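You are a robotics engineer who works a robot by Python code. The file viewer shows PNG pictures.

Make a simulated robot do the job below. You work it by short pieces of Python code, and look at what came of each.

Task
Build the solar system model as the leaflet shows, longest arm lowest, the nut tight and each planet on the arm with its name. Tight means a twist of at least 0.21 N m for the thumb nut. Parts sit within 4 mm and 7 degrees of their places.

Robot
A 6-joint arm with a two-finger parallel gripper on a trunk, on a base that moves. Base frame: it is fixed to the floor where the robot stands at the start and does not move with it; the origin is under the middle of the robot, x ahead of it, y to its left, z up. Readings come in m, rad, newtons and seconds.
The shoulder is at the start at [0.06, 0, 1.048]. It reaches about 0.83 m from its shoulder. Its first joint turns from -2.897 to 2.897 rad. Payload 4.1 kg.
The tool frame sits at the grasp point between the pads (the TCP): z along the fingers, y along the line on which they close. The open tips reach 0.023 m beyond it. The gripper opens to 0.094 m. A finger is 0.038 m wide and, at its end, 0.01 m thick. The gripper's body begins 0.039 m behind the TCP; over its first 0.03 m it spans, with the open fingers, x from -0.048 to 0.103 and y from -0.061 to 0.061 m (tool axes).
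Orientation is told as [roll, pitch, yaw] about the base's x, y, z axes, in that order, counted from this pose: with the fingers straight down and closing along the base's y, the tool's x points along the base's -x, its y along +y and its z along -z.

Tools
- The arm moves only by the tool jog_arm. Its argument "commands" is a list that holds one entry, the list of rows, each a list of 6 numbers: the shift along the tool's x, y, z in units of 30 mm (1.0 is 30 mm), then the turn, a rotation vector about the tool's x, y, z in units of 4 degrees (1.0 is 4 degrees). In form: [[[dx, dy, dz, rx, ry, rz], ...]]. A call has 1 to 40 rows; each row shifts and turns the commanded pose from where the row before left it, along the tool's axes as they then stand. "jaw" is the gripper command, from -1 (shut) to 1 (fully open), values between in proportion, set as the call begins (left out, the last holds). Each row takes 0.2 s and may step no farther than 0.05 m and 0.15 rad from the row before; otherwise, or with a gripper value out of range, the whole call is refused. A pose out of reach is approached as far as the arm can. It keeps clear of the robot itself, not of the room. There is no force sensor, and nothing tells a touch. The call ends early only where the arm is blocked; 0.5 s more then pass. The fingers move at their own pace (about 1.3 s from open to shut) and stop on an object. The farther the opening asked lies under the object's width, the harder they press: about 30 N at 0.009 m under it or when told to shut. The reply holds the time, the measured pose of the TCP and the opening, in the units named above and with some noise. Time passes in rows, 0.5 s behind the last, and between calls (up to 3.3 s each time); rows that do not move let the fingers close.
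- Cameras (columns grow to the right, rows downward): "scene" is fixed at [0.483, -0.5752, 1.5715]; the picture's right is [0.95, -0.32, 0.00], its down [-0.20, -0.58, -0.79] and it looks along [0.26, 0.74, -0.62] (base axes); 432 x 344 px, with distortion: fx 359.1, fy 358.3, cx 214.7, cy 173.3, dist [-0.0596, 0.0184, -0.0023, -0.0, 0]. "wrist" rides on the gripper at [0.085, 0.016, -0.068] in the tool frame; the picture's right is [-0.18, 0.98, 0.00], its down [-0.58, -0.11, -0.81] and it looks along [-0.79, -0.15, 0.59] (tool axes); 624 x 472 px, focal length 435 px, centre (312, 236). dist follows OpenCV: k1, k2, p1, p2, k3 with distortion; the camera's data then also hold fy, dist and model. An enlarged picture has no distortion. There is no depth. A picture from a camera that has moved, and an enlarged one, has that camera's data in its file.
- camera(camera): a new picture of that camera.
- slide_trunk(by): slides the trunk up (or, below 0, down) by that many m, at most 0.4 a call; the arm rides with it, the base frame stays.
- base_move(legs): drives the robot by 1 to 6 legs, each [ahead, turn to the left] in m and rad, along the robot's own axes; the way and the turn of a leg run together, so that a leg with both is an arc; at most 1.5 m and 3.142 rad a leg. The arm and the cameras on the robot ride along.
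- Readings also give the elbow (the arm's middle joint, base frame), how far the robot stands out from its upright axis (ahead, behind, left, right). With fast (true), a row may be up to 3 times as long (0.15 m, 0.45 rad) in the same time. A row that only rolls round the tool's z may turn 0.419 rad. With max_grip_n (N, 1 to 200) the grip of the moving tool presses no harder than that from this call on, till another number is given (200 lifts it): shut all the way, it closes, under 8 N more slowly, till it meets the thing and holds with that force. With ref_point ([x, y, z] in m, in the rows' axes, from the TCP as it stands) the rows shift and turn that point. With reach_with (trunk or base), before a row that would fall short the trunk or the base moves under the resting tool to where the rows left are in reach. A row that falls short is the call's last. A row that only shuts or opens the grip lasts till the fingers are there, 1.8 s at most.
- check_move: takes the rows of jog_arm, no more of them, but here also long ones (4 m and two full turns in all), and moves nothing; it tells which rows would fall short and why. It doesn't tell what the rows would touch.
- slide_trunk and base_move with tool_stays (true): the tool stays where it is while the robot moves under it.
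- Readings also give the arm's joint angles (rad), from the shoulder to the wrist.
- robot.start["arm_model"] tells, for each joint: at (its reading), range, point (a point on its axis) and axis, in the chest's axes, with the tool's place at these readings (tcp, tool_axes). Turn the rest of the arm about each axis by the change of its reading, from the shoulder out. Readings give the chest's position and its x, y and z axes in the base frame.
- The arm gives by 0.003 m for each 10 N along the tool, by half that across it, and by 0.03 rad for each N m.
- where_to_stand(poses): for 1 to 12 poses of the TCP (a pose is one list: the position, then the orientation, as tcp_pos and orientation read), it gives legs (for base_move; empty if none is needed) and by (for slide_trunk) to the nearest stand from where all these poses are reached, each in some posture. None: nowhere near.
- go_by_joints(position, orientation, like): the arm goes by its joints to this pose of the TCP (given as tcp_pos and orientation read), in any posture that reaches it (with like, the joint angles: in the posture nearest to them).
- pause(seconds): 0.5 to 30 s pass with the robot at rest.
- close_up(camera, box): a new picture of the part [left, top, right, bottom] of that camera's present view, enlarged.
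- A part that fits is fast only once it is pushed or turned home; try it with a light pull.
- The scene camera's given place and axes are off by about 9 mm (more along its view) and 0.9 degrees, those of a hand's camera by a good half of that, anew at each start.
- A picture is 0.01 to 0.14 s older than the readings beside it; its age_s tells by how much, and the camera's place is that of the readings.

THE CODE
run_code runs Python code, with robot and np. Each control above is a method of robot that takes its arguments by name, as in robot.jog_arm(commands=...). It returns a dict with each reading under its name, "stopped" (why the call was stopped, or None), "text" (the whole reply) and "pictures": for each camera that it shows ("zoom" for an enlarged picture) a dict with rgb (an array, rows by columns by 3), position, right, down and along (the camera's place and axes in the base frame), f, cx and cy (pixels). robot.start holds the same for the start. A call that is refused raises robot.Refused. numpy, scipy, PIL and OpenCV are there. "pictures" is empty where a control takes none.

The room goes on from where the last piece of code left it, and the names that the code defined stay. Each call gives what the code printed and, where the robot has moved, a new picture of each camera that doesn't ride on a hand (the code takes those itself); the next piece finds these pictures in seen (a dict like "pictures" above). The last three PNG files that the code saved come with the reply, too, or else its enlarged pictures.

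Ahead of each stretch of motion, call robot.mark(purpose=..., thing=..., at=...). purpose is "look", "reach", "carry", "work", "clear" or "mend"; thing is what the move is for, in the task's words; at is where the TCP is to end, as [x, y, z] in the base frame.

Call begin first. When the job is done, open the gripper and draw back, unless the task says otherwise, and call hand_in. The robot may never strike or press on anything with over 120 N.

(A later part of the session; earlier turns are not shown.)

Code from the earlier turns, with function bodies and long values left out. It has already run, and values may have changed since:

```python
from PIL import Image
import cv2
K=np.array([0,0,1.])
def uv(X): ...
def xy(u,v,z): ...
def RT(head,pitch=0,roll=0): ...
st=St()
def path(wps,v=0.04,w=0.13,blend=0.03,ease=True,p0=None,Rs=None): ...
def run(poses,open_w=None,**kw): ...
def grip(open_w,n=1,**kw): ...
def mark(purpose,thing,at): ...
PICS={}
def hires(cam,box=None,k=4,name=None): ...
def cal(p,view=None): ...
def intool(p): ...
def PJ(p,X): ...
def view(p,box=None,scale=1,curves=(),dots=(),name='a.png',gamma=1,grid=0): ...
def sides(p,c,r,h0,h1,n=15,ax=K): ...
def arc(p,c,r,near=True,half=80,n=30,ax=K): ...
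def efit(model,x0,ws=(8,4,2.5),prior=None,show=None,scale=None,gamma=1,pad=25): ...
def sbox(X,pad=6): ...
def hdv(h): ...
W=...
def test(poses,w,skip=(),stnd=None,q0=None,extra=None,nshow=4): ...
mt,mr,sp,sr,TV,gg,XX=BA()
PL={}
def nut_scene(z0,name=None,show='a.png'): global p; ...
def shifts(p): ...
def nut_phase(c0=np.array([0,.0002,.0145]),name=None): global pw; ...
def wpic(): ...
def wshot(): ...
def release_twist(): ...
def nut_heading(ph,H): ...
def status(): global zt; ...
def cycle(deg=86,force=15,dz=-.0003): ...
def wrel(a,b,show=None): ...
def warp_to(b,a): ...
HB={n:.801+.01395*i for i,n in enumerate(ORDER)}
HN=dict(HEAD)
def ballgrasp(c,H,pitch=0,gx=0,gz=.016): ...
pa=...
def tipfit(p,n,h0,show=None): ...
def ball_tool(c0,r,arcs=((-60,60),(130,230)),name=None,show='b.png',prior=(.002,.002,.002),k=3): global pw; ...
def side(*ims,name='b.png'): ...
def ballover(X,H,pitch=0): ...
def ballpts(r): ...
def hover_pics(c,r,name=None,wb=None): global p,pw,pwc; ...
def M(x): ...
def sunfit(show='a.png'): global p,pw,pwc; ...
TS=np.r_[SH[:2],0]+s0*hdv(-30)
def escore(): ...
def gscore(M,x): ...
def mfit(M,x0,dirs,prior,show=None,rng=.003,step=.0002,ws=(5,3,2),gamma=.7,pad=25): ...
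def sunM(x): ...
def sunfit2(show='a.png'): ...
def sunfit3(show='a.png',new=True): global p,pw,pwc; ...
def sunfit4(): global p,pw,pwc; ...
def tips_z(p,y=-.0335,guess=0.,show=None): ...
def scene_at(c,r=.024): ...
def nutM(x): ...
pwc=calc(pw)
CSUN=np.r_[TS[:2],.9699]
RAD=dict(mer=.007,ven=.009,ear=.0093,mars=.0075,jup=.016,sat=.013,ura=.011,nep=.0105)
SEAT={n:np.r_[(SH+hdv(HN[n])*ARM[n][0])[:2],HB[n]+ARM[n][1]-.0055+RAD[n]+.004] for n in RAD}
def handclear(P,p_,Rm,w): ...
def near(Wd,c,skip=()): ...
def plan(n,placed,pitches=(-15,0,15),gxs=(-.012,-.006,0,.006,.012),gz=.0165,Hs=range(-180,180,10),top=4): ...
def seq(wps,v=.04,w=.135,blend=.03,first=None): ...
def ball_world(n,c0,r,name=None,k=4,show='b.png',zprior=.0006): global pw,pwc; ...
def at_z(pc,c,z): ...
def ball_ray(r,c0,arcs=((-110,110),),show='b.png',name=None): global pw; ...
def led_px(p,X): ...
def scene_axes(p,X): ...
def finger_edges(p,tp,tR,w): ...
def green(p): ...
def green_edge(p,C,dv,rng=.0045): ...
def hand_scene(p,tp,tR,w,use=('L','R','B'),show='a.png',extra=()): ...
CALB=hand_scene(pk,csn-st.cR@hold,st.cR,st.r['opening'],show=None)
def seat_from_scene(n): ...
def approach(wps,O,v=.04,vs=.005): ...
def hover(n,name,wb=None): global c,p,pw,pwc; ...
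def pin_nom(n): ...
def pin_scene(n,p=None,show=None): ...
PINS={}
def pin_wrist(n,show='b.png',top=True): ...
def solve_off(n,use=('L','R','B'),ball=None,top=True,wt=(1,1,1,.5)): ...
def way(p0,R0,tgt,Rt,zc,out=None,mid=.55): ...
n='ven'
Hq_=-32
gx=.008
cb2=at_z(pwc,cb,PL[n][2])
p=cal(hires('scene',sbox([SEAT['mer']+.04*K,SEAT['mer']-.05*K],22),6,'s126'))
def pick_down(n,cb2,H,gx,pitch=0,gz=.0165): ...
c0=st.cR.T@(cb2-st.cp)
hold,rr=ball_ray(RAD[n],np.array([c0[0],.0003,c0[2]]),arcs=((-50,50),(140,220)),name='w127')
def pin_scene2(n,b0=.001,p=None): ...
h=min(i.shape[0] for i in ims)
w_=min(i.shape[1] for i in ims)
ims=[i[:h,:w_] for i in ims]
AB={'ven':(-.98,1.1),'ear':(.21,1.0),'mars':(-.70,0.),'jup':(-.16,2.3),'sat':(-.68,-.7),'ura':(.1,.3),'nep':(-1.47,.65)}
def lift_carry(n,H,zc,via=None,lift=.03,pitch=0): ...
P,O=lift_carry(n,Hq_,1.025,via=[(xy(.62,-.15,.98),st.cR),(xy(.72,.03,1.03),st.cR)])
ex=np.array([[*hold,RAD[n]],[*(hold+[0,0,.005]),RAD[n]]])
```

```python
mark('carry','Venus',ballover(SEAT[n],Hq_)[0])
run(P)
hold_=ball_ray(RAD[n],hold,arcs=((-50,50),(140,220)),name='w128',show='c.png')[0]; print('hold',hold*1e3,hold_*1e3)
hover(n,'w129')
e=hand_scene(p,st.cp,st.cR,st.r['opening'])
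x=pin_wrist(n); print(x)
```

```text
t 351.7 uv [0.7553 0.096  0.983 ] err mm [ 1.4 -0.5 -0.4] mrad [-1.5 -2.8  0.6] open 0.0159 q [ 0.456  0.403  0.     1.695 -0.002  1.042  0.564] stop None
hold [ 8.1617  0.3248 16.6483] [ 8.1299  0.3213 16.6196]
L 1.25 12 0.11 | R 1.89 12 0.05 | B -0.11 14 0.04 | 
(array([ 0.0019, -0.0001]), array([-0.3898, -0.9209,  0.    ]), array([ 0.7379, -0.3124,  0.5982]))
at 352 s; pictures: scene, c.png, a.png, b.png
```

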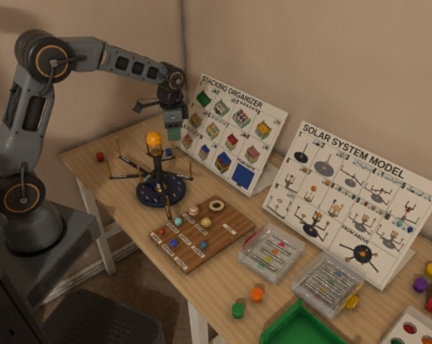

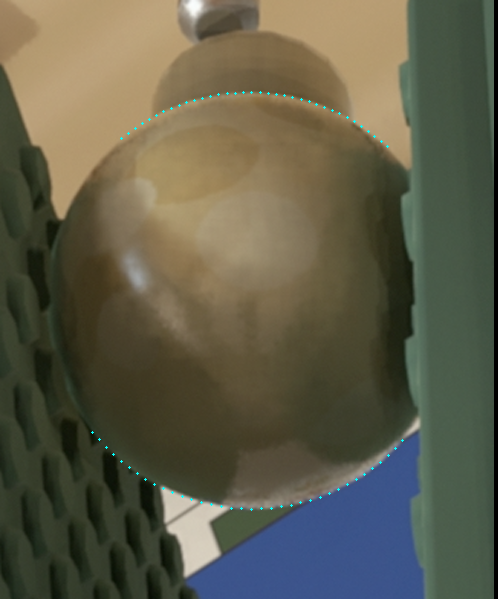

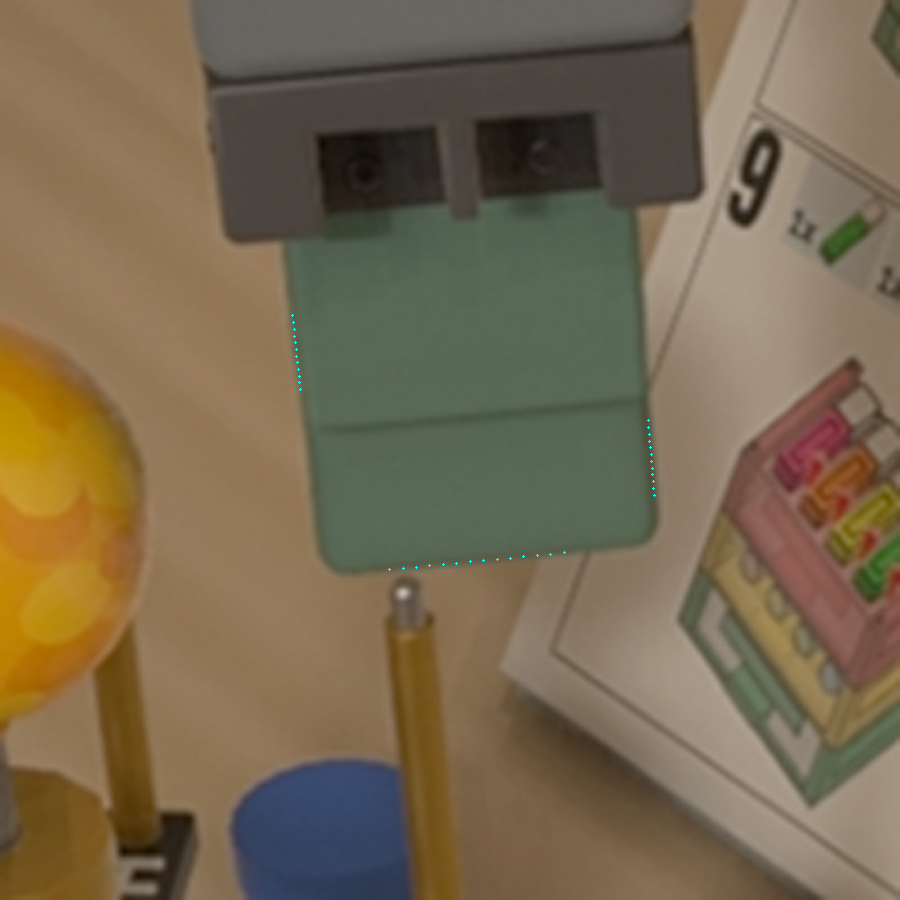

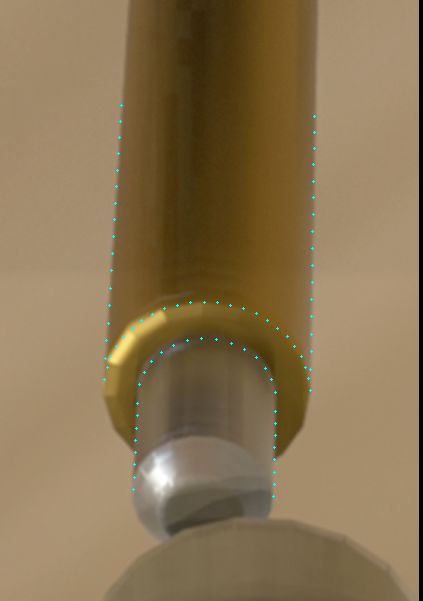

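```python
CALB80=dict(CALB); CALB30={'L':-.00032,'R':.00032,'B':-.0002}; CALB=CALB30
D=solve_off(n)
def correct(D,gap_to,gain=.85):
    gap=D[2]-RAD[n]-.004; dz=max(gap-gap_to,0); L=np.r_[D[:2],0]*gain; c0=st.cp.copy()
    print('shift',uv(-L)*1e3,'down',dz*1e3)
    run([(c0-L-dz*f*K,st.cR) for f in (.35,.75,1)])
correct(D,.002,.8)
hover(n,'w130')
D=solve_off(n,top=False)
```

```text
L 1.25 12 0.11 | R 1.89 12 0.05 | B -0.11 14 0.04 | 
lat [1.57 1.57] y [-1.87  0.14  1.61  0.08] res [-0.02  0.08 -0.09 -0.19] -> off uv [2.15   0.5127] gap 4.845320550306598
shift [-1.72   -0.4101 -0.    ] down 2.8453205503065973
 t 352.7 uv [0.7532 0.0959 0.9802] err mm [ 1.1 -0.2 -0.4] mrad [-1.5 -2.8  0.6] open 0.0159 q [ 0.456  0.403  0.     1.707 -0.002  1.033  0.564] stop None
L 1.15 12 0.11 | R 1.83 12 0.05 | B -0.06 14 0.05 | 
lat [1.47 1.51] y [-1.93  0.1   1.54  0.13] res [-0.02  0.07 -0.08 -0.16] -> off uv [0.4271 0.2149] gap 2.026574205253727
at 353 s; pictures: scene, b.png, a.png
```

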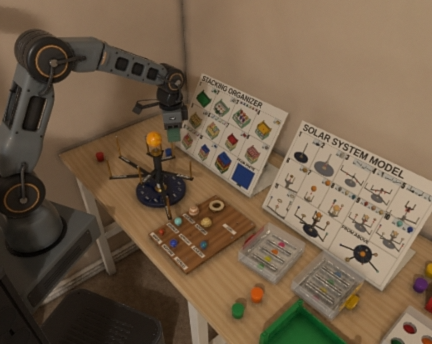

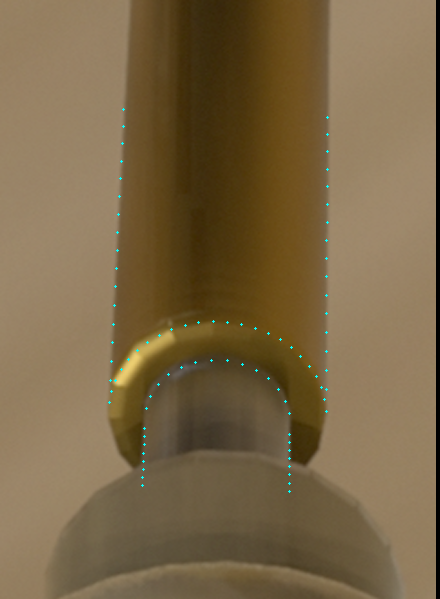

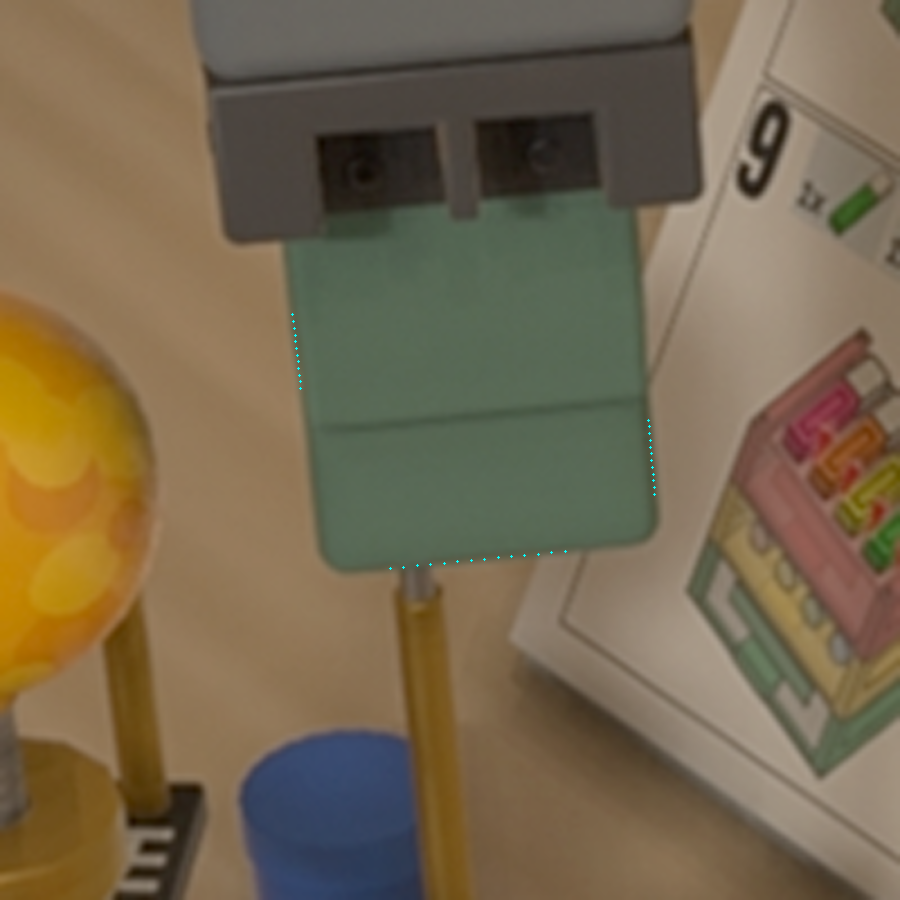

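```python
def insert(n,D,over=.0032,name=None):
    global seatp
    gap=D[2]-RAD[n]-.004; L=np.r_[D[:2],0]; c0=st.cp.copy(); seatp=c0-L-(gap+.0055)*K
    mark('work',NAME[n],seatp)
    zs=[gap*.45]+list(np.linspace(gap*.45,gap+.0055+over,7)[1:])
    run([(c0-L-z*K,st.cR) for z in zs])
def finger_z(n,name,guess=0):
    "height of the hand over the commanded seat pose, by the scene camera"
    global p
    c=seatp+st.cR@hold; p=cal(hires('scene',sbox([c+.04*K,c-.05*K],22),6,name))
    return hand_scene(p,seatp+guess*K,st.cR,st.r['opening'])
NAME=dict(mer='Mercury',ven='Venus',ear='Earth',mars='Mars',jup='Jupiter',sat='Saturn',ura='Uranus',nep='Neptune')
insert(n,D)
e=finger_z(n,'s131')
print(ball_ray(RAD[n],hold,arcs=((-50,50),(140,220)),name='w131')[0]*1e3,hold*1e3)
```

```text
t 354.3 uv [0.7534 0.0955 0.9721] err mm [ 1.7 -0.4  2.2] mrad [ 1.5 -3.3  1.6] open 0.0159 q [0.456 0.412 0.    1.719 0.    1.009 0.562] stop None
L 0.93 12 0.13 | R 1.65 12 0.04 | B -0.29 14 0.06 | 
[ 8.1628  0.2687 16.6376] [ 8.1617  0.3248 16.6483]
at 354 s; pictures: scene, a.png, b.png
```

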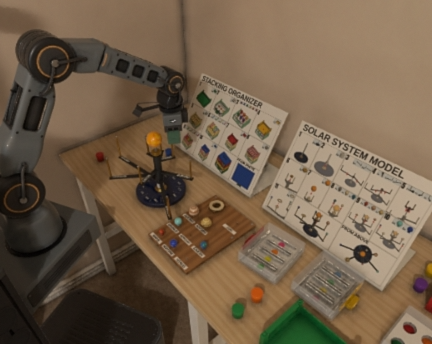

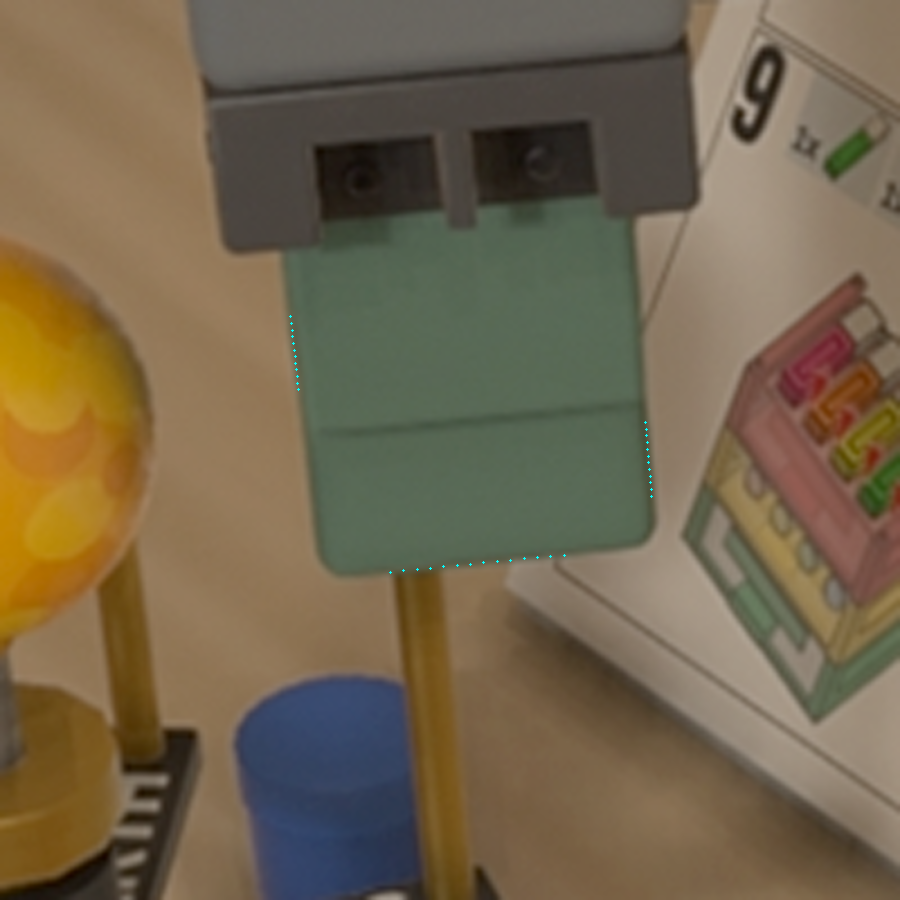

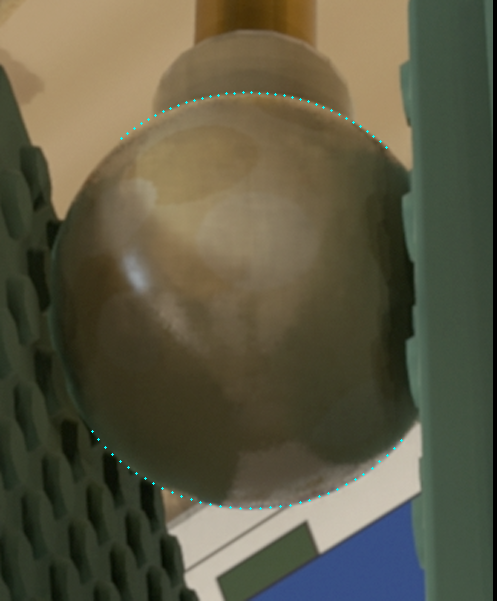

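```python
def pull(n,name,z=.0018):
    run([(seatp+k*K,st.cR) for k in (-.0005,z)])
    return finger_z(n,name)
e=pull(n,'s132')
W['p_ven']=np.array([[*SEAT['ven'],.009]])
n2='ear'; H2=-32; gx2=.004
G=ballgrasp(PL[n2][:3],H2,0,gx2,.0165); O=(G[0]+.028*K,G[1])
test([G],.027,skip=('p_ear',))
Rm=RT(H2,0); S=(SEAT[n2]-Rm@[gx2,0,.0165],Rm)
test([(S[0]+k*K,Rm) for k in (.05,.03,.01,0,-.003)],.027,skip=('p_ear','ear'))
cam=S[0]+.0115*K+Rm@mt
for z in (0,-.02):
    T=pin_nom(n2)+z*K; d=(T-cam)/np.linalg.norm(T-cam); print(z,np.linalg.norm(np.cross(CSUN-cam,d))-.024)
T=S[0]+Rm@[0,0,.02]; d=T-pa['position']; d/=np.linalg.norm(d); print('scene',uv(np.cross(CSUN-T,d)),np.linalg.norm(np.cross(CSUN-T,d)))
```

```text
t 355.1 uv [0.7526 0.0963 0.9763] err mm [0.9 0.3 1.4] mrad [-1.3 -1.8  1.6] open 0.0159 q [ 0.454  0.405  0.     1.717 -0.003  1.018  0.565] stop None
L 0.19 12 0.11 | R 0.85 12 0.03 | B 2.29 14 0.05 | 
n 1 ikerr 0.0000 qend [ 1.12  0.71  0.    1.85 -0.    0.58 -0.1 ] min|q6| 0.58 q4 1.85..1.85 maxstep 0.00 [(38.9, 'p_sat', 'finger', 0), (50.8, 'ura', 'cam', 0), (55.6, 'p_nep', 'finger', 0), (75.8, 'p_ura', 'housing', 0)]
n 5 ikerr 0.0000 qend [0.3  0.44 0.   1.71 0.   0.99 0.72] min|q6| 0.99 q4 1.64..1.71 maxstep 0.05 [(13.8, 'p_sun', 'housing', 4), (22.8, 'p_mer', 'finger', 2), (23.7, 'p_ven', 'finger', 3), (27.2, 'mer', 'finger', 3)]
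0 0.05105150463022192
-0.02 0.05387708237965936
scene [ 0.0064 -0.0166 -0.0179] 0.02523664434027492
at 355 s; pictures: scene, a.png
```

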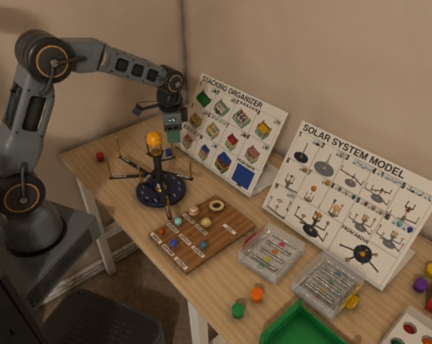

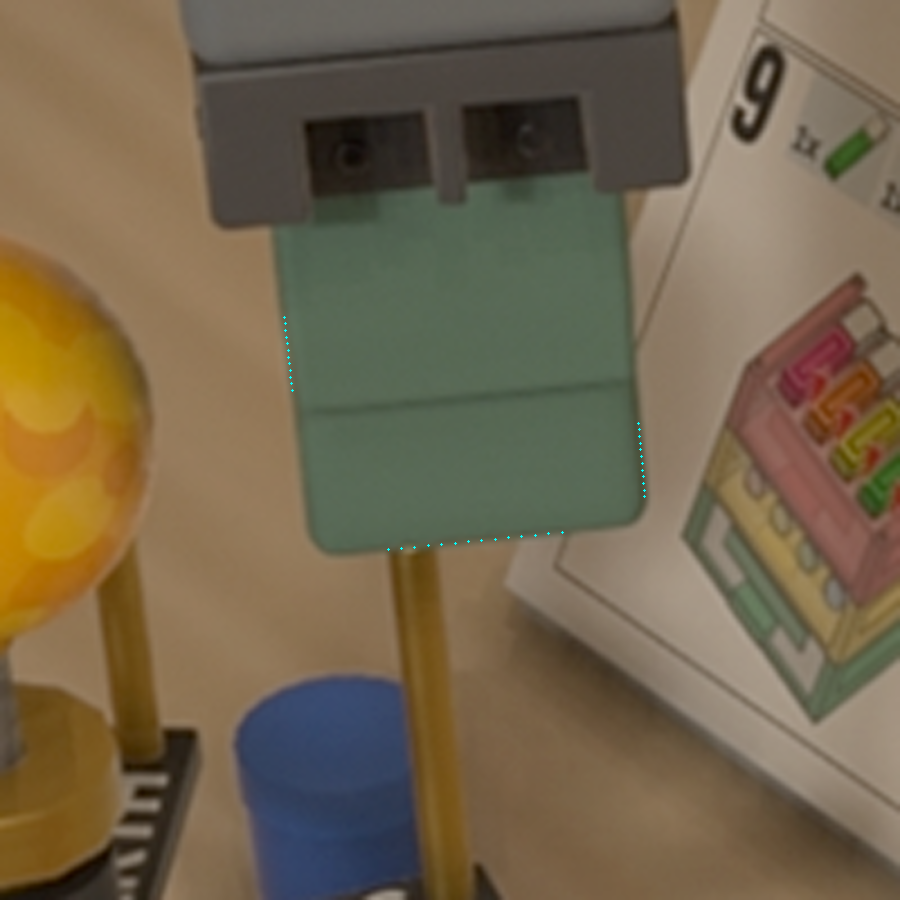

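```python
mark('mend','Venus',seatp)
run([(seatp+k*K,st.cR) for k in (0,-.002,-.0036,-.005)])
e=finger_z(n,'s133')
print(ball_ray(RAD[n],hold,arcs=((-50,50),(140,220)),name='w133')[0]*1e3,hold*1e3)
print(np.linalg.norm(W['disc'][:,:2]-TS[:2],axis=1).max(), W['disc'][:,2].max(), W['disc'][:,3].max())
```

```text
t 356.1 uv [0.7531 0.0954 0.9711] err mm [ 1.4 -0.5  3. ] mrad [ 0.5 -3.1  1.6] open 0.0159 q [0.457 0.412 0.    1.721 0.    1.007 0.56 ] stop None
L 0.70 12 0.09 | R 1.42 12 0.04 | B -0.71 14 0.05 | 
[ 8.1627  0.2734 16.6385] [ 8.1617  0.3248 16.6483]
0.08172156546975679 0.771 0.004
at 356 s; pictures: scene, a.png, b.png
```

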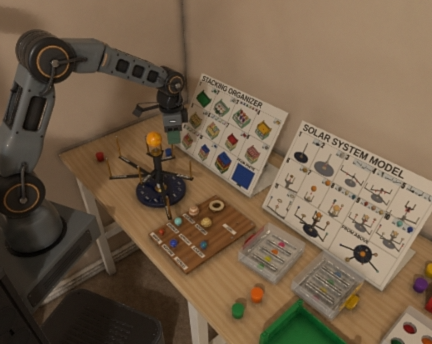

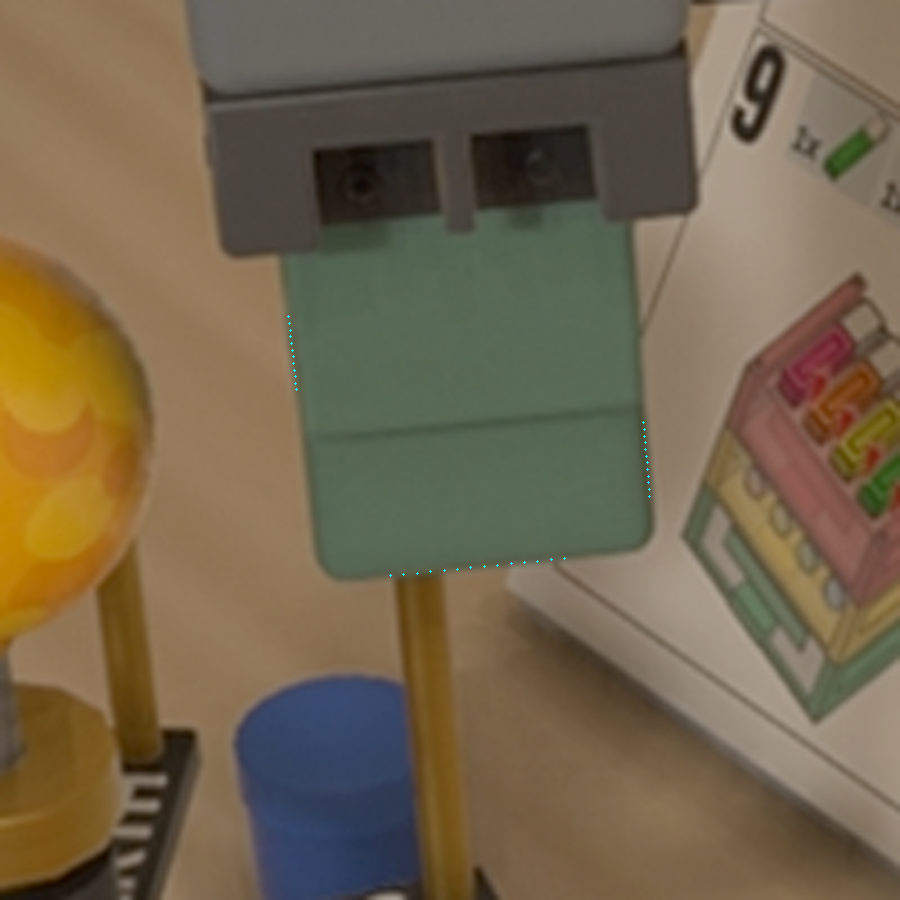

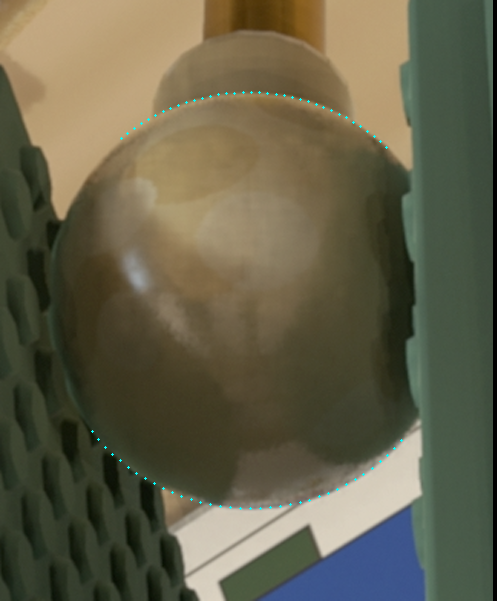

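```python
run([(seatp+k*K,st.cR) for k in (-.003,-.001,.0006)])
e=finger_z(n,'s134')
print(ball_ray(RAD[n],hold,arcs=((-50,50),(140,220)),name='w134')[0]*1e3,hold*1e3)
```

```text
t 357.0 uv [0.7522 0.0961 0.9749] err mm [0.5 0.2 1.2] mrad [-3.3 -1.5 -0.5] open 0.0159 q [ 0.456  0.408  0.     1.717 -0.002  1.016  0.562] stop None
L 0.64 12 0.09 | R 1.29 12 0.04 | B 0.50 14 0.07 | 
[ 8.1633  0.2744 16.6392] [ 8.1617  0.3248 16.6483]
at 357 s; pictures: scene, a.png, b.png
```

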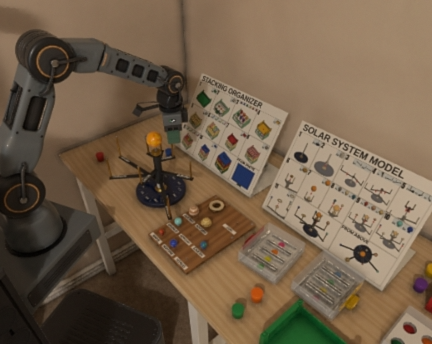

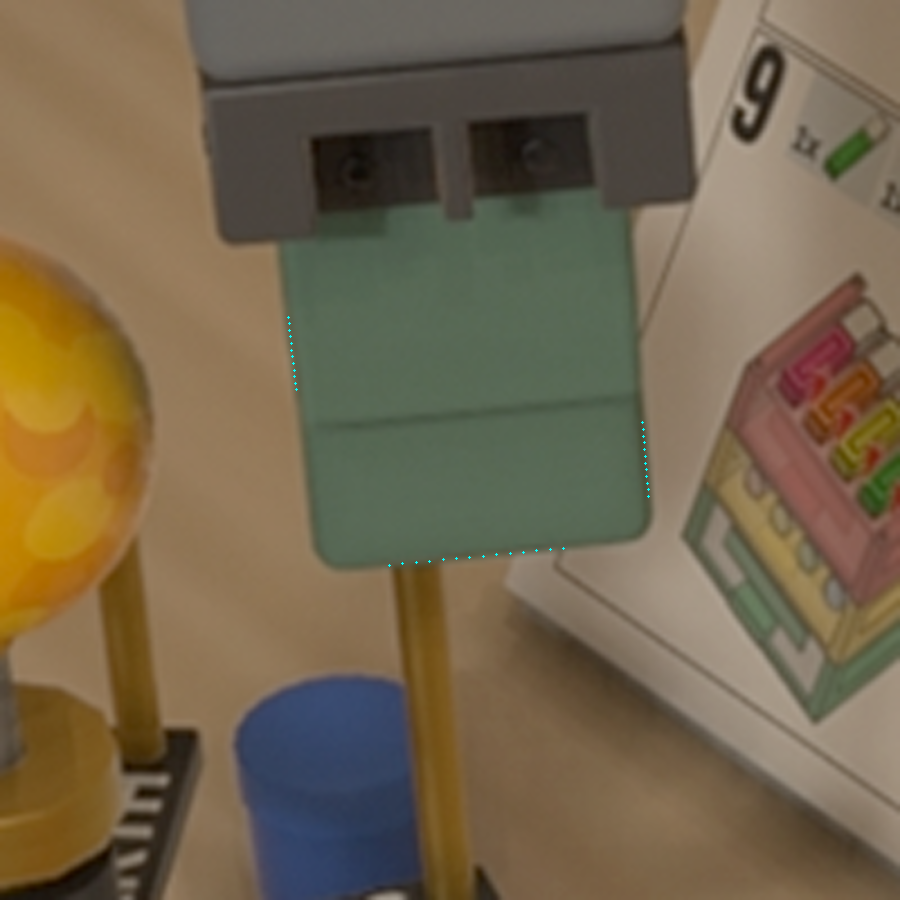

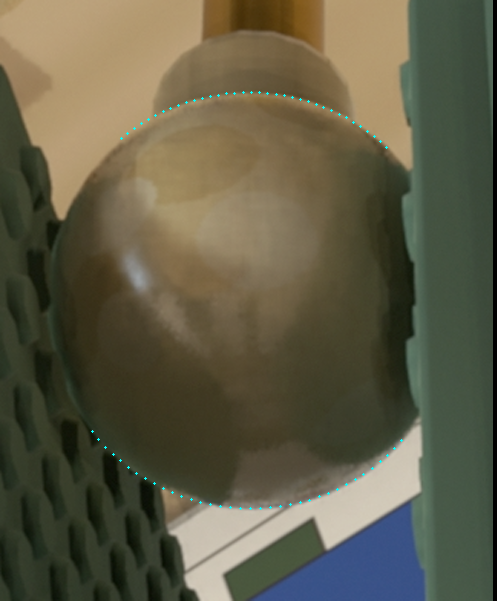

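```python
def patch(p,X,hw=.006,res=.00005):
    l,upv=scene_axes(p,X); t=np.arange(-hw,hw,res); gx_,gy_=np.meshgrid(t,-t)
    q=PJ(p,X+gx_.reshape(-1,1)*l+gy_.reshape(-1,1)*upv)-.5
    im=cv2.remap(p['rgb'].astype('f4'),q[:,0].reshape(gx_.shape).astype('f4'),q[:,1].reshape(gx_.shape).astype('f4'),cv2.INTER_CUBIC)
    return im
def shift(p1,p2,X,hw=.006):
    a,b=[cv2.GaussianBlur(patch(p,X,hw).mean(2),(0,0),3) for p in(p1,p2)]; M=np.eye(2,3,dtype='f4')
    try: cc,M=cv2.findTransformECC(a,b,M,cv2.MOTION_TRANSLATION,(3,100,1e-6))
    except cv2.error: return np.array([np.nan]*3)
    return np.array([M[0,2]*.05,-M[1,2]*.05,cc])
base=np.r_[SEAT['ven'][:2],HB['ven']+.005]
ps={k:cal(PICS[k]) for k in('s130','s131','s132','s133','s134')}
ims=[]
for k,p_ in ps.items():
    print(k,'arm',np.round(shift(ps['s130'],p_,base,.009),2),'sun',np.round(shift(ps['s130'],p_,CSUN+hdv(-30)*.016-.014*K,.008),2),'blue',np.round(shift(ps['s130'],p_,np.r_[SEAT['ven'][:2],.912]+hdv(150)*.016,.007),2))
    ims.append(cv2.resize(np.clip(patch(p_,base,.012),0,255).astype('uint8'),(240,240)))
Image.fromarray(np.hstack(ims)).save('a.png')
pw=hires('wrist',None,1,'w134f'); Image.fromarray(pw['rgb']).save('b.png')
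```

```text
s130 arm [0. 0. 1.] sun [-0. -0.  1.] blue [-0.  0.  1.]
s131 arm [-0.16 -0.21  1.  ] sun [-0.14 -0.22  0.98] blue [-0.16 -0.18  0.98]
s132 arm [-0.18  0.07  1.  ] sun [-0.18 -0.24  0.98] blue [-0.18 -0.2   0.98]
s133 arm [-0.27 -0.28  0.99] sun [-0.2  -0.25  0.98] blue [-0.18 -0.2   0.98]
s134 arm [-0.17 -0.2   1.  ] sun [ 0.   -0.07  0.98] blue [-0.17 -0.17  0.97]
at 357 s; pictures: a.png, b.png
```

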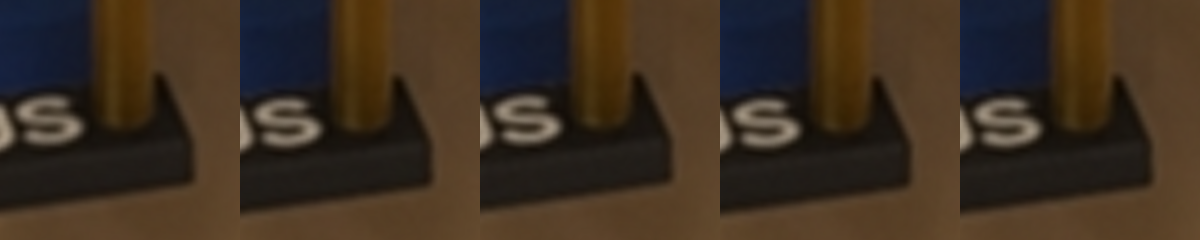

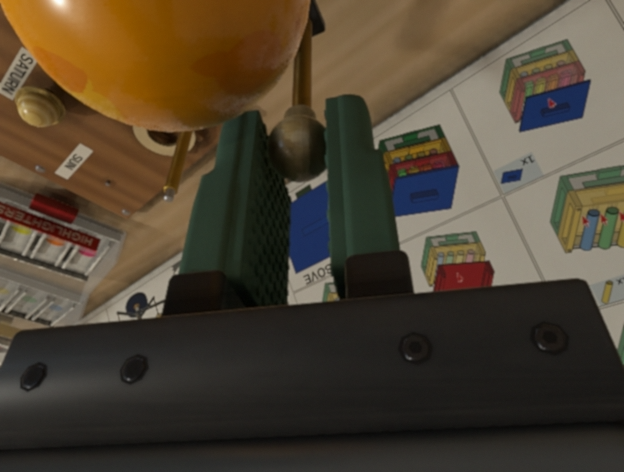

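```python
def post_off(key,hold,r,show=None,sidesel=(0,1),z0=-.014,z1=-.004):
    pi_=intool(PICS[key]); 
    # tool frame: down is +z
    X=hold+np.array([0,0,r+.004]); d=X-mt; d[2]=0; d/=np.linalg.norm(d); l=np.cross(d,[0,0,-1.])
    def M(x):
        return [(pi_,np.linspace(X+x[0]*l+s*.003*l+[0,0,-z1],X+x[0]*l+s*.003*l+[0,0,-z0],12)) for s in np.array([1,-1])[list(sidesel)]]
    x=mfit(M,[0.],[[1]],(.003,),show,rng=.0012,step=.0001,ws=(3,2),pad=80); return x[0]*1e3,efit.med
for k in('w131','w133','w134'): print(k,post_off(k,np.array([.00816,.00027,.01664]),.009,show='a.png',z0=-.0075,z1=-.0052))
hm=np.array([-0.0109,0.0004,0.0156])
for k in('w123','w124','w125'): print(k,post_off(k,hm,.0069,show='b.png',sidesel=(0,),z0=-.015,z1=-.006))
print(hm)
```

```text
w131 (np.float64(0.021286440448157133), np.float64(0.5542574633264831))
w133 (np.float64(-0.3058474919326601), np.float64(0.393130200183842))
w134 (np.float64(-0.2558033197000829), np.float64(0.3441907470090837))
w123 (np.float64(0.08286516641540366), np.float64(0.13122980920078525))
w124 (np.float64(0.11067800957962647), np.float64(0.07844446278459552))
w125 (np.float64(0.06553877215900376), np.float64(0.14083145954991771))
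[-0.0109  0.0004  0.0156]
at 357 s; pictures: a.png, b.png
```

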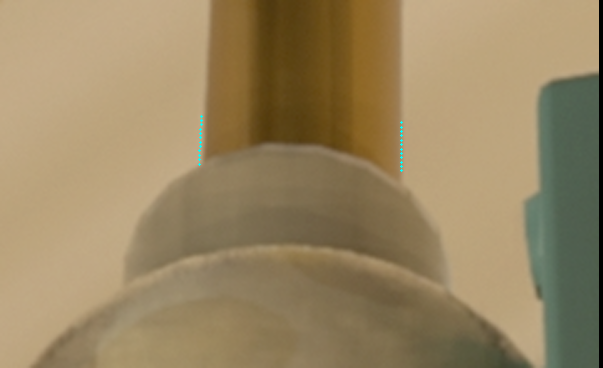

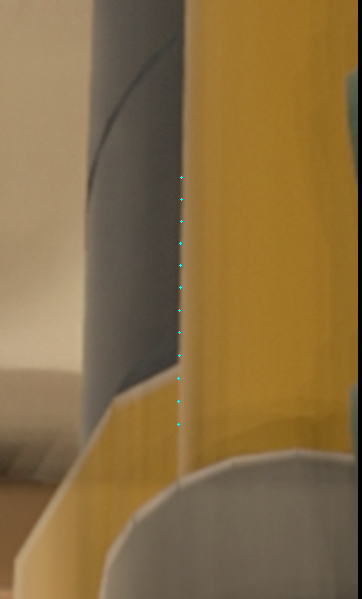

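```python
def finger_z(n,name,ref=None):
    "hand's place relative to the commanded seat pose, in one fixed zoom box of the scene camera"
    global p
    c=seatp+st.cR@hold; p=cal(hires('scene',sbox([c+.04*K,c-.05*K],22),6,name))
    e=hand_scene(p,seatp,st.cR,st.r['opening'],show=None)
    base=np.r_[SEAT[n][:2],HB[n]+.005]
    print('cmd z %.2f'%((st.cp-seatp)[2]*1e3),'lat %.2f'%((e['L']+e['R'])*500),'B %.2f'%(e['B']*1e3),'arm',np.round(shift(cal(PICS[ref]),p,base,.009),2) if ref else '')
    return e
run([(seatp+k*K,st.cR) for k in (0,-.0005,-.001)])
e=finger_z(n,'s135','s131')
h_=ball_ray(RAD[n],hold,arcs=((-50,50),(140,220)),name='w135')[0]; print(h_*1e3,post_off('w135',h_,.009,z0=-.0075,z1=-.0052))
```

```text
t 357.7 uv [0.7528 0.0956 0.9722] err mm [ 1.1 -0.3  0.1] mrad [-3.3 -1.5 -0.5] open 0.0159 q [ 0.457  0.41   0.     1.719 -0.002  1.011  0.562] stop None
L 0.73 12 0.10 | R 1.43 12 0.06 | B -0.53 14 0.04 | 
cmd z -1.00 lat 1.08 B -0.53 arm [-0.04 -0.05  1.  ]
[ 8.1593  0.2737 16.6356] (np.float64(-0.2907065802645167), np.float64(0.5015115844058398))
at 358 s; pictures: scene, b.png
```

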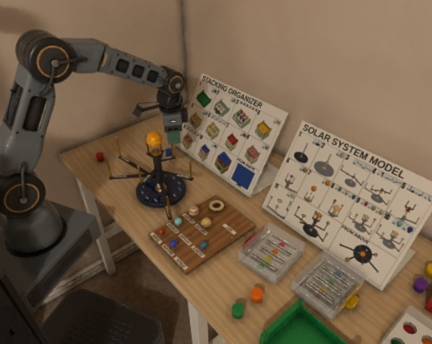

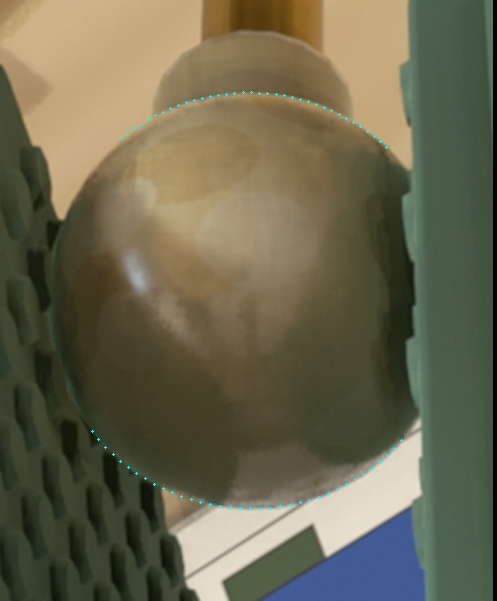

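```python
p=hires('scene',[262,165,400,255],6,'s136'); print(p['rgb'].shape)
Image.fromarray((255*(p['rgb']/255.)**.8).astype('uint8')).resize((int(p['rgb'].shape[1]*1.6),int(p['rgb'].shape[0]*1.6)),Image.LANCZOS).save('a.png')
print([k for k in PICS][:140])
```

```text
(541, 827, 3)
['w0', 's0', 's0g', 'w1', 's1', 'w2', 's2g', 'w3', 's3g', 'w4', 'w5', 'w6', 's6', 'w7', 's7', 'w8', 's8', 'w9', 'w10', 's10', 's11', 's12', 'w12', 's_nep', 'w13', 's13', 'w14', 'w15', 's15', 'w16', 's16', 'w17', 's17', 's18', 'w18', 's19', 'w19', 'w20', 'w21', 'w22', 's22', 'w23', 's23', 'w24', 's24', 'w25', 'w26', 'w27', 's27', 'w28', 's28', 'w29', 'w30', 's30', 'w31', 'w32', 'w33', 's33', 'w34', 'w35', 's35', 'w36', 's36', 'w37', 'w38', 'w39', 's39', 'p40', 's40', 'w41', 'w42', 's42', 'w43', 'leaf2', 'w44', 'w45', 'w46', 'w47', 'w48', 'w49', 'w50', 'w51', 'w52', 'w53', 'w54', 'w55', 'w56', 'w57', 'w58', 'w59', 'w60', 'w61', 'w62', 'w63', 'w64', 'w65', 'w66', 's66', 'w67', 's67', 'w68', 'w69', 'w70', 'w71', 'w72', 'w73', 'w74', 'w75', 's75', 's76', 'w80', 's80', 'w81', 'w82', 'w83', 's83', 's85', 'w86', 's86', 'w87', 's87', 'w88', 's88', 'w120', 's120', 'w121', 's121', 'w122', 's122', 'w123', 's123', 'w124', 's124', 'w125', 's125', 'w126', 's126', 'w127', 'w128', 'w129']
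at 358 s; pictures: a.png
```

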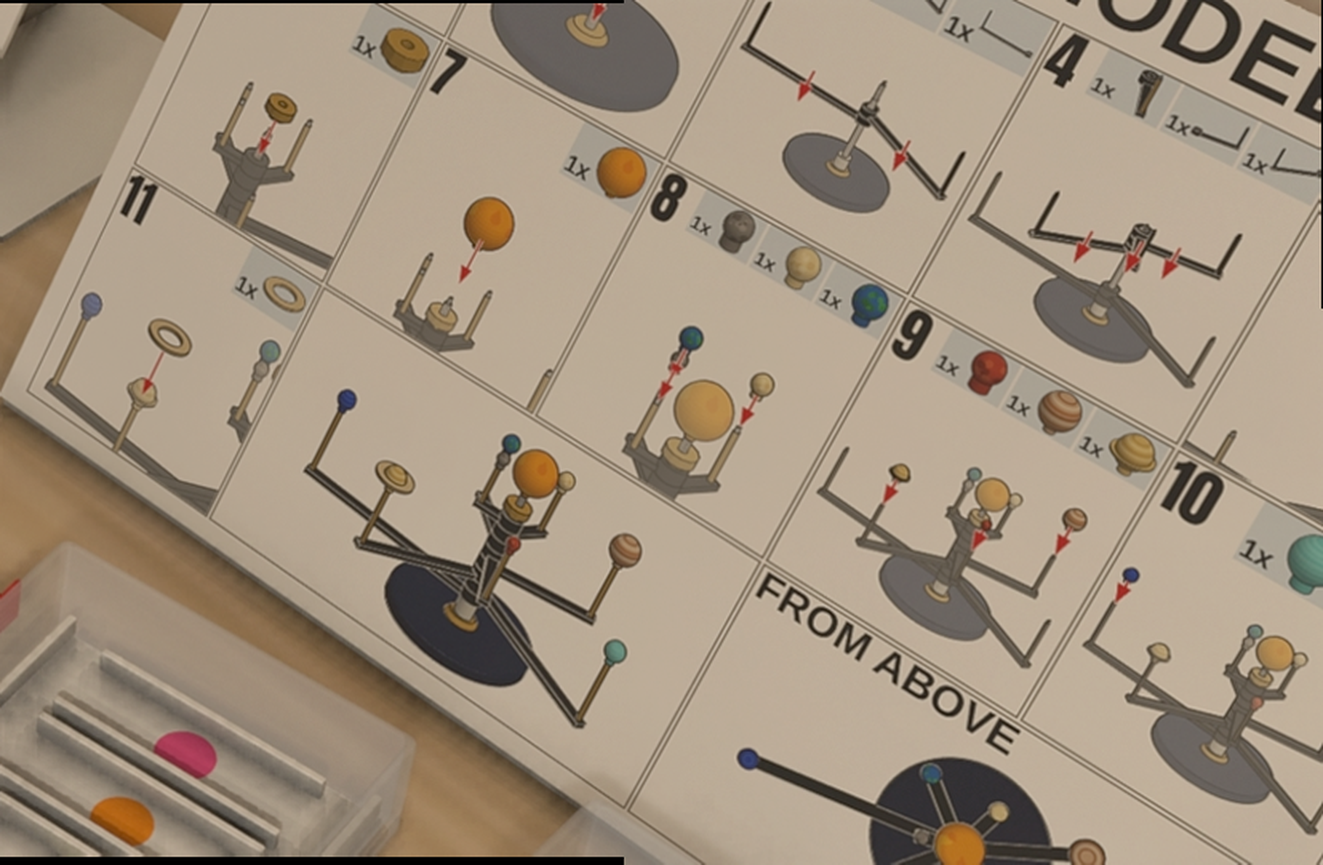

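```python
mark('mend','Venus',seatp)
run([(seatp+k*K,st.cR) for k in (.002,.006,.0095,.0095,.0082,.007)])
hover(n,'w137')
D=solve_off(n,top=False)
```

```text
t 359.2 uv [0.7522 0.0944 0.9802] err mm [ 0.5 -1.6  0.1] mrad [-3.3 -1.5 -0.5] open 0.0159 q [ 0.457  0.4    0.     1.71  -0.002  1.031  0.562] stop None
L 0.90 12 0.10 | R 1.62 12 0.06 | B 0.02 14 0.04 | 
lat [1.22 1.3 ] y [-1.55  0.2   1.31  0.21] res [-0.02  0.07 -0.07 -0.15] -> off uv [-0.3661 -0.1628] gap 1.8222855719854016
at 359 s; pictures: scene, b.png, a.png
```

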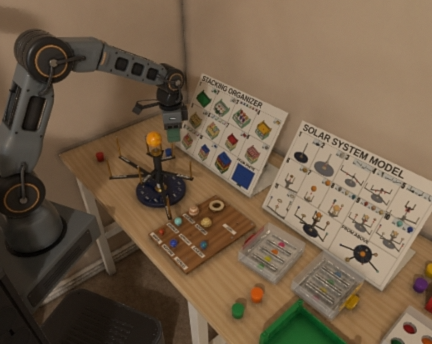

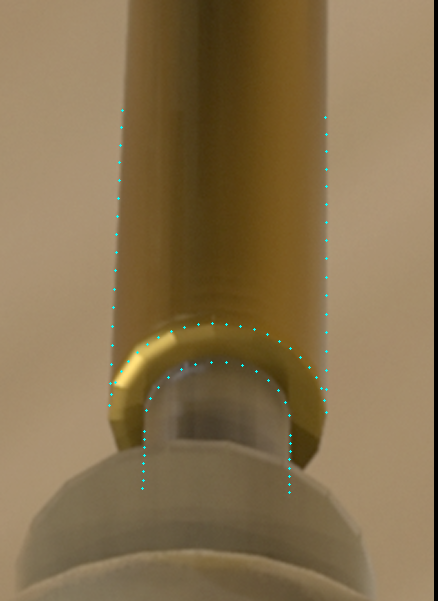

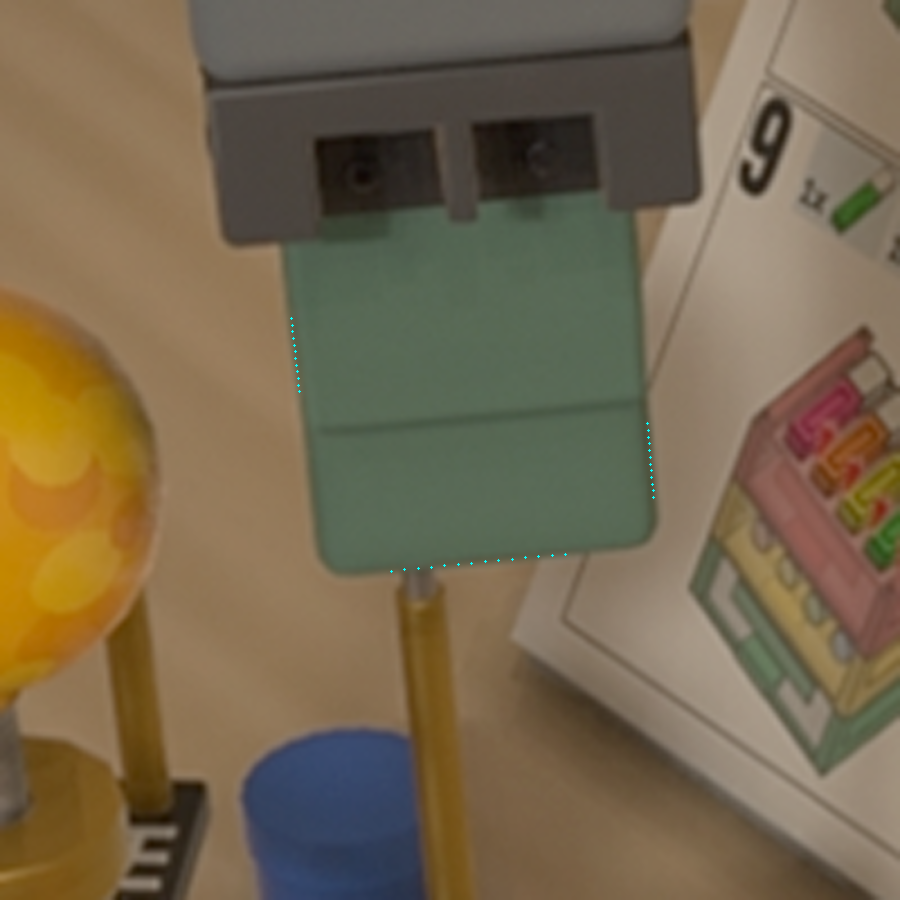

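```python
seatp=seatp-np.r_[D[:2],0]
run([(seatp+k*K,st.cR) for k in (.006,.0045,.003,.0015,.0003)])
e=finger_z(n,'s138','s131')
h_=ball_ray(RAD[n],hold,arcs=((-50,50),(140,220)),name='w138')[0]; print(h_*1e3,post_off('w138',h_,.009,z0=-.0075,z1=-.0052))
```

```text
t 360.5 uv [0.7529 0.0959 0.9733] err mm [ 0.8 -0.2 -0.1] mrad [-3.3 -1.5 -0.5] open 0.0159 q [ 0.457  0.408  0.     1.717 -0.002  1.014  0.562] stop None
L 0.58 12 0.09 | R 1.33 12 0.04 | B 0.36 14 0.05 | 
cmd z 0.30 lat 0.95 B 0.36 arm [0.17 0.19 0.99]
[ 8.1622  0.2668 16.6367] (np.float64(-0.2576966935778911), np.float64(0.36657392920165516))
at 361 s; pictures: scene, b.png
```

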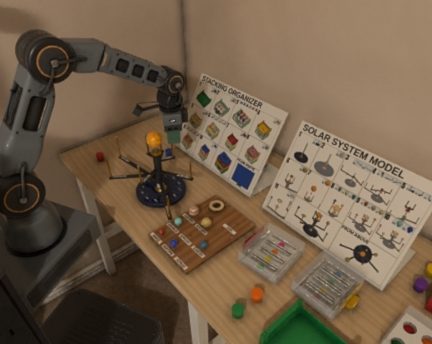

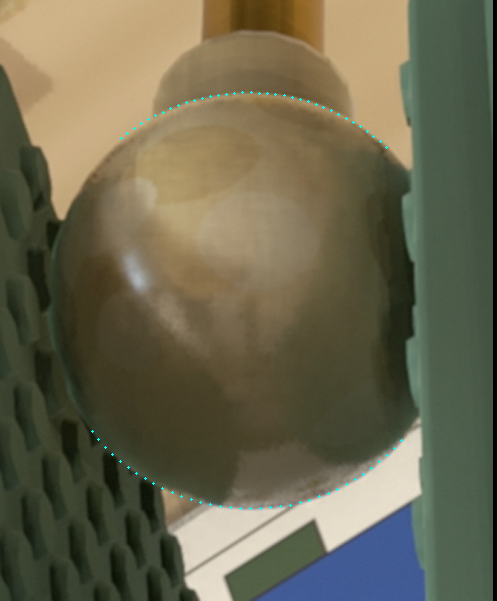

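```python
seatp=seatp+xy(.5e-3,.15e-3,0)
run([(seatp+k*K,st.cR) for k in (.0001,-.0007,-.0017,-.003,-.0042,-.0052)])
e=finger_z(n,'s139','s131')
h_=ball_ray(RAD[n],hold,arcs=((-50,50),(140,220)),name='w139')[0]; print(h_*1e3,post_off('w139',h_,.009,z0=-.0075,z1=-.0052))
```

```text
t 361.8 uv [0.7531 0.0958 0.9723] err mm [ 0.6 -0.4  4.4] mrad [-2.3 -1.6  0.5] open 0.0159 q [0.457 0.414 0.    1.716 0.    1.011 0.56 ] stop None
L 0.75 12 0.12 | R 1.48 12 0.05 | B -0.68 14 0.07 | 
cmd z -5.20 lat 1.12 B -0.68 arm [0.09 0.01 0.99]
[ 8.1597  0.2634 16.6338] (np.float64(0.09762564411024235), np.float64(0.5812905783367348))
at 362 s; pictures: scene, b.png
```

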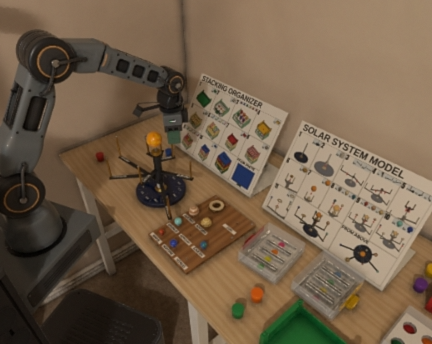

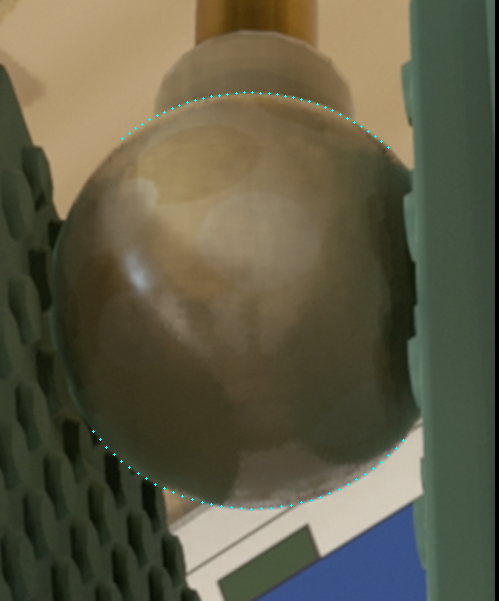

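```python
run([(seatp+k*K,st.cR) for k in (-.003,-.0013,-.0003,.0003)])
e=finger_z(n,'s140','s131')
h_=ball_ray(RAD[n],hold,arcs=((-50,50),(140,220)),name='w140')[0]; print(h_*1e3,post_off('w140',h_,.009,z0=-.0075,z1=-.0052))
```

```text
t 362.9 uv [0.7531 0.0962 0.9726] err mm [ 0.5 -0.1 -0.8] mrad [-2.1 -0.7  0.6] open 0.0159 q [0.456 0.412 0.    1.716 0.    1.014 0.562] stop None
L 0.75 12 0.10 | R 1.40 12 0.03 | B -0.44 14 0.06 | 
cmd z 0.30 lat 1.07 B -0.44 arm [0.1  0.23 1.  ]
[ 8.1618  0.2646 16.6358] (np.float64(0.0329447546560014), np.float64(0.7366723261088306))
at 363 s; pictures: scene, b.png
```

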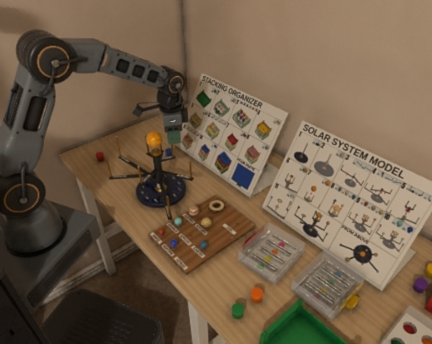

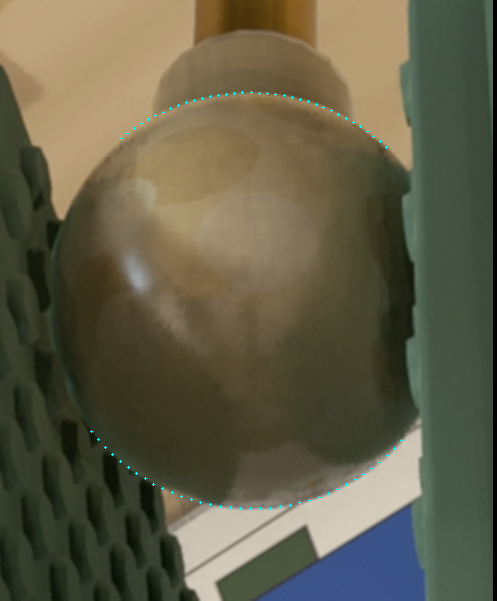

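```python
def leave(n,w,rise,out=np.zeros(3)):
    up=st.cp+rise*K+out; mark('clear',NAME[n],up); grip(w); c0=st.cp.copy()
    run([(c0+rise*f*K+out*min(1,3*f),st.cR) for f in (.1,.32,.65,1)])
    W['p_'+n]=np.array([[*SEAT[n],RAD[n]]])
n2='ear'; Hq_=-32; gx=.004
G=ballgrasp(PL[n2][:3],Hq_,0,gx,.0165); O=(G[0]+.028*K,G[1])
cp0=st.cp.copy(); st.cp=cp0+.04*K
P2=approach([(xy(.73,.0,1.015),G[1]),(xy(.655,-.165,.92),G[1]),(O[0]+.025*K,G[1])],O,vs=.012); st.cp=cp0
test([(cp0+k*K,st.cR) for k in (.01,.02,.04)]+P2,.027,skip=('p_ven','ven'),nshow=6)
```

```text
n 18 ikerr 0.0000 qend [ 1.12  0.64  0.    1.86 -0.    0.64 -0.1 ] min|q6| 0.64 q4 1.66..1.86 maxstep 0.09 [(14.0, 'p_sun', 'finger', 0), (15.9, 'p_ear', 'finger', 17), (38.6, 'shaft', 'finger', 0), (43.2, 'nut', 'finger', 0), (45.3, 'p_sat', 'finger', 17), (47.1, 'ear', 'finger', 0)]
at 363 s; pictures: none, as the robot has not moved
```

```python
leave('ven',.027,.04)
n=n2; mark('reach','Earth',G[0])
P2=approach([(xy(.73,.0,1.015),G[1]),(xy(.655,-.165,.92),G[1]),(O[0]+.025*K,G[1])],O,vs=.012)
run(P2,.028)
cb=ball_world(n,PL[n][:3],RAD[n],name='w141'); cb2=at_z(pwc,cb,PL[n][2]); print(uv(cb),uv(cb2),uv(PL[n][:3]),efit.med)
Image.fromarray(hires('wrist',None,1,'w141f')['rgb']).save('a.png')
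```

```text
t 363.7 uv [0.7531 0.0962 0.9727] err mm [ 0.5 -0.1 -0.7] mrad [-2.3 -1.6  0.5] open 0.027 q [ 0.456  0.412  0.     1.716 -0.002  1.012  0.562] stop None
 t 365.0 uv [0.7532 0.0947 1.0157] err mm [ 0.7 -1.5  2.3] mrad [-2.3 -1.6  0.5] open 0.027 q [ 0.456  0.36   0.     1.66  -0.002  1.121  0.562] stop None
 t 368.4 uv [ 0.6446 -0.1783  0.8292] err mm [1.5 0.1 0.2] mrad [-2.1 -0.7  0.6] open 0.027 q [ 1.115  0.641  0.     1.855  0.     0.644 -0.096] stop None
[ 0.6369 -0.1757  0.7861] [ 0.6378 -0.1766  0.7845] [ 0.6397 -0.1763  0.7845] 0.3010100784368756
at 368 s; pictures: scene, b.png, a.png
```

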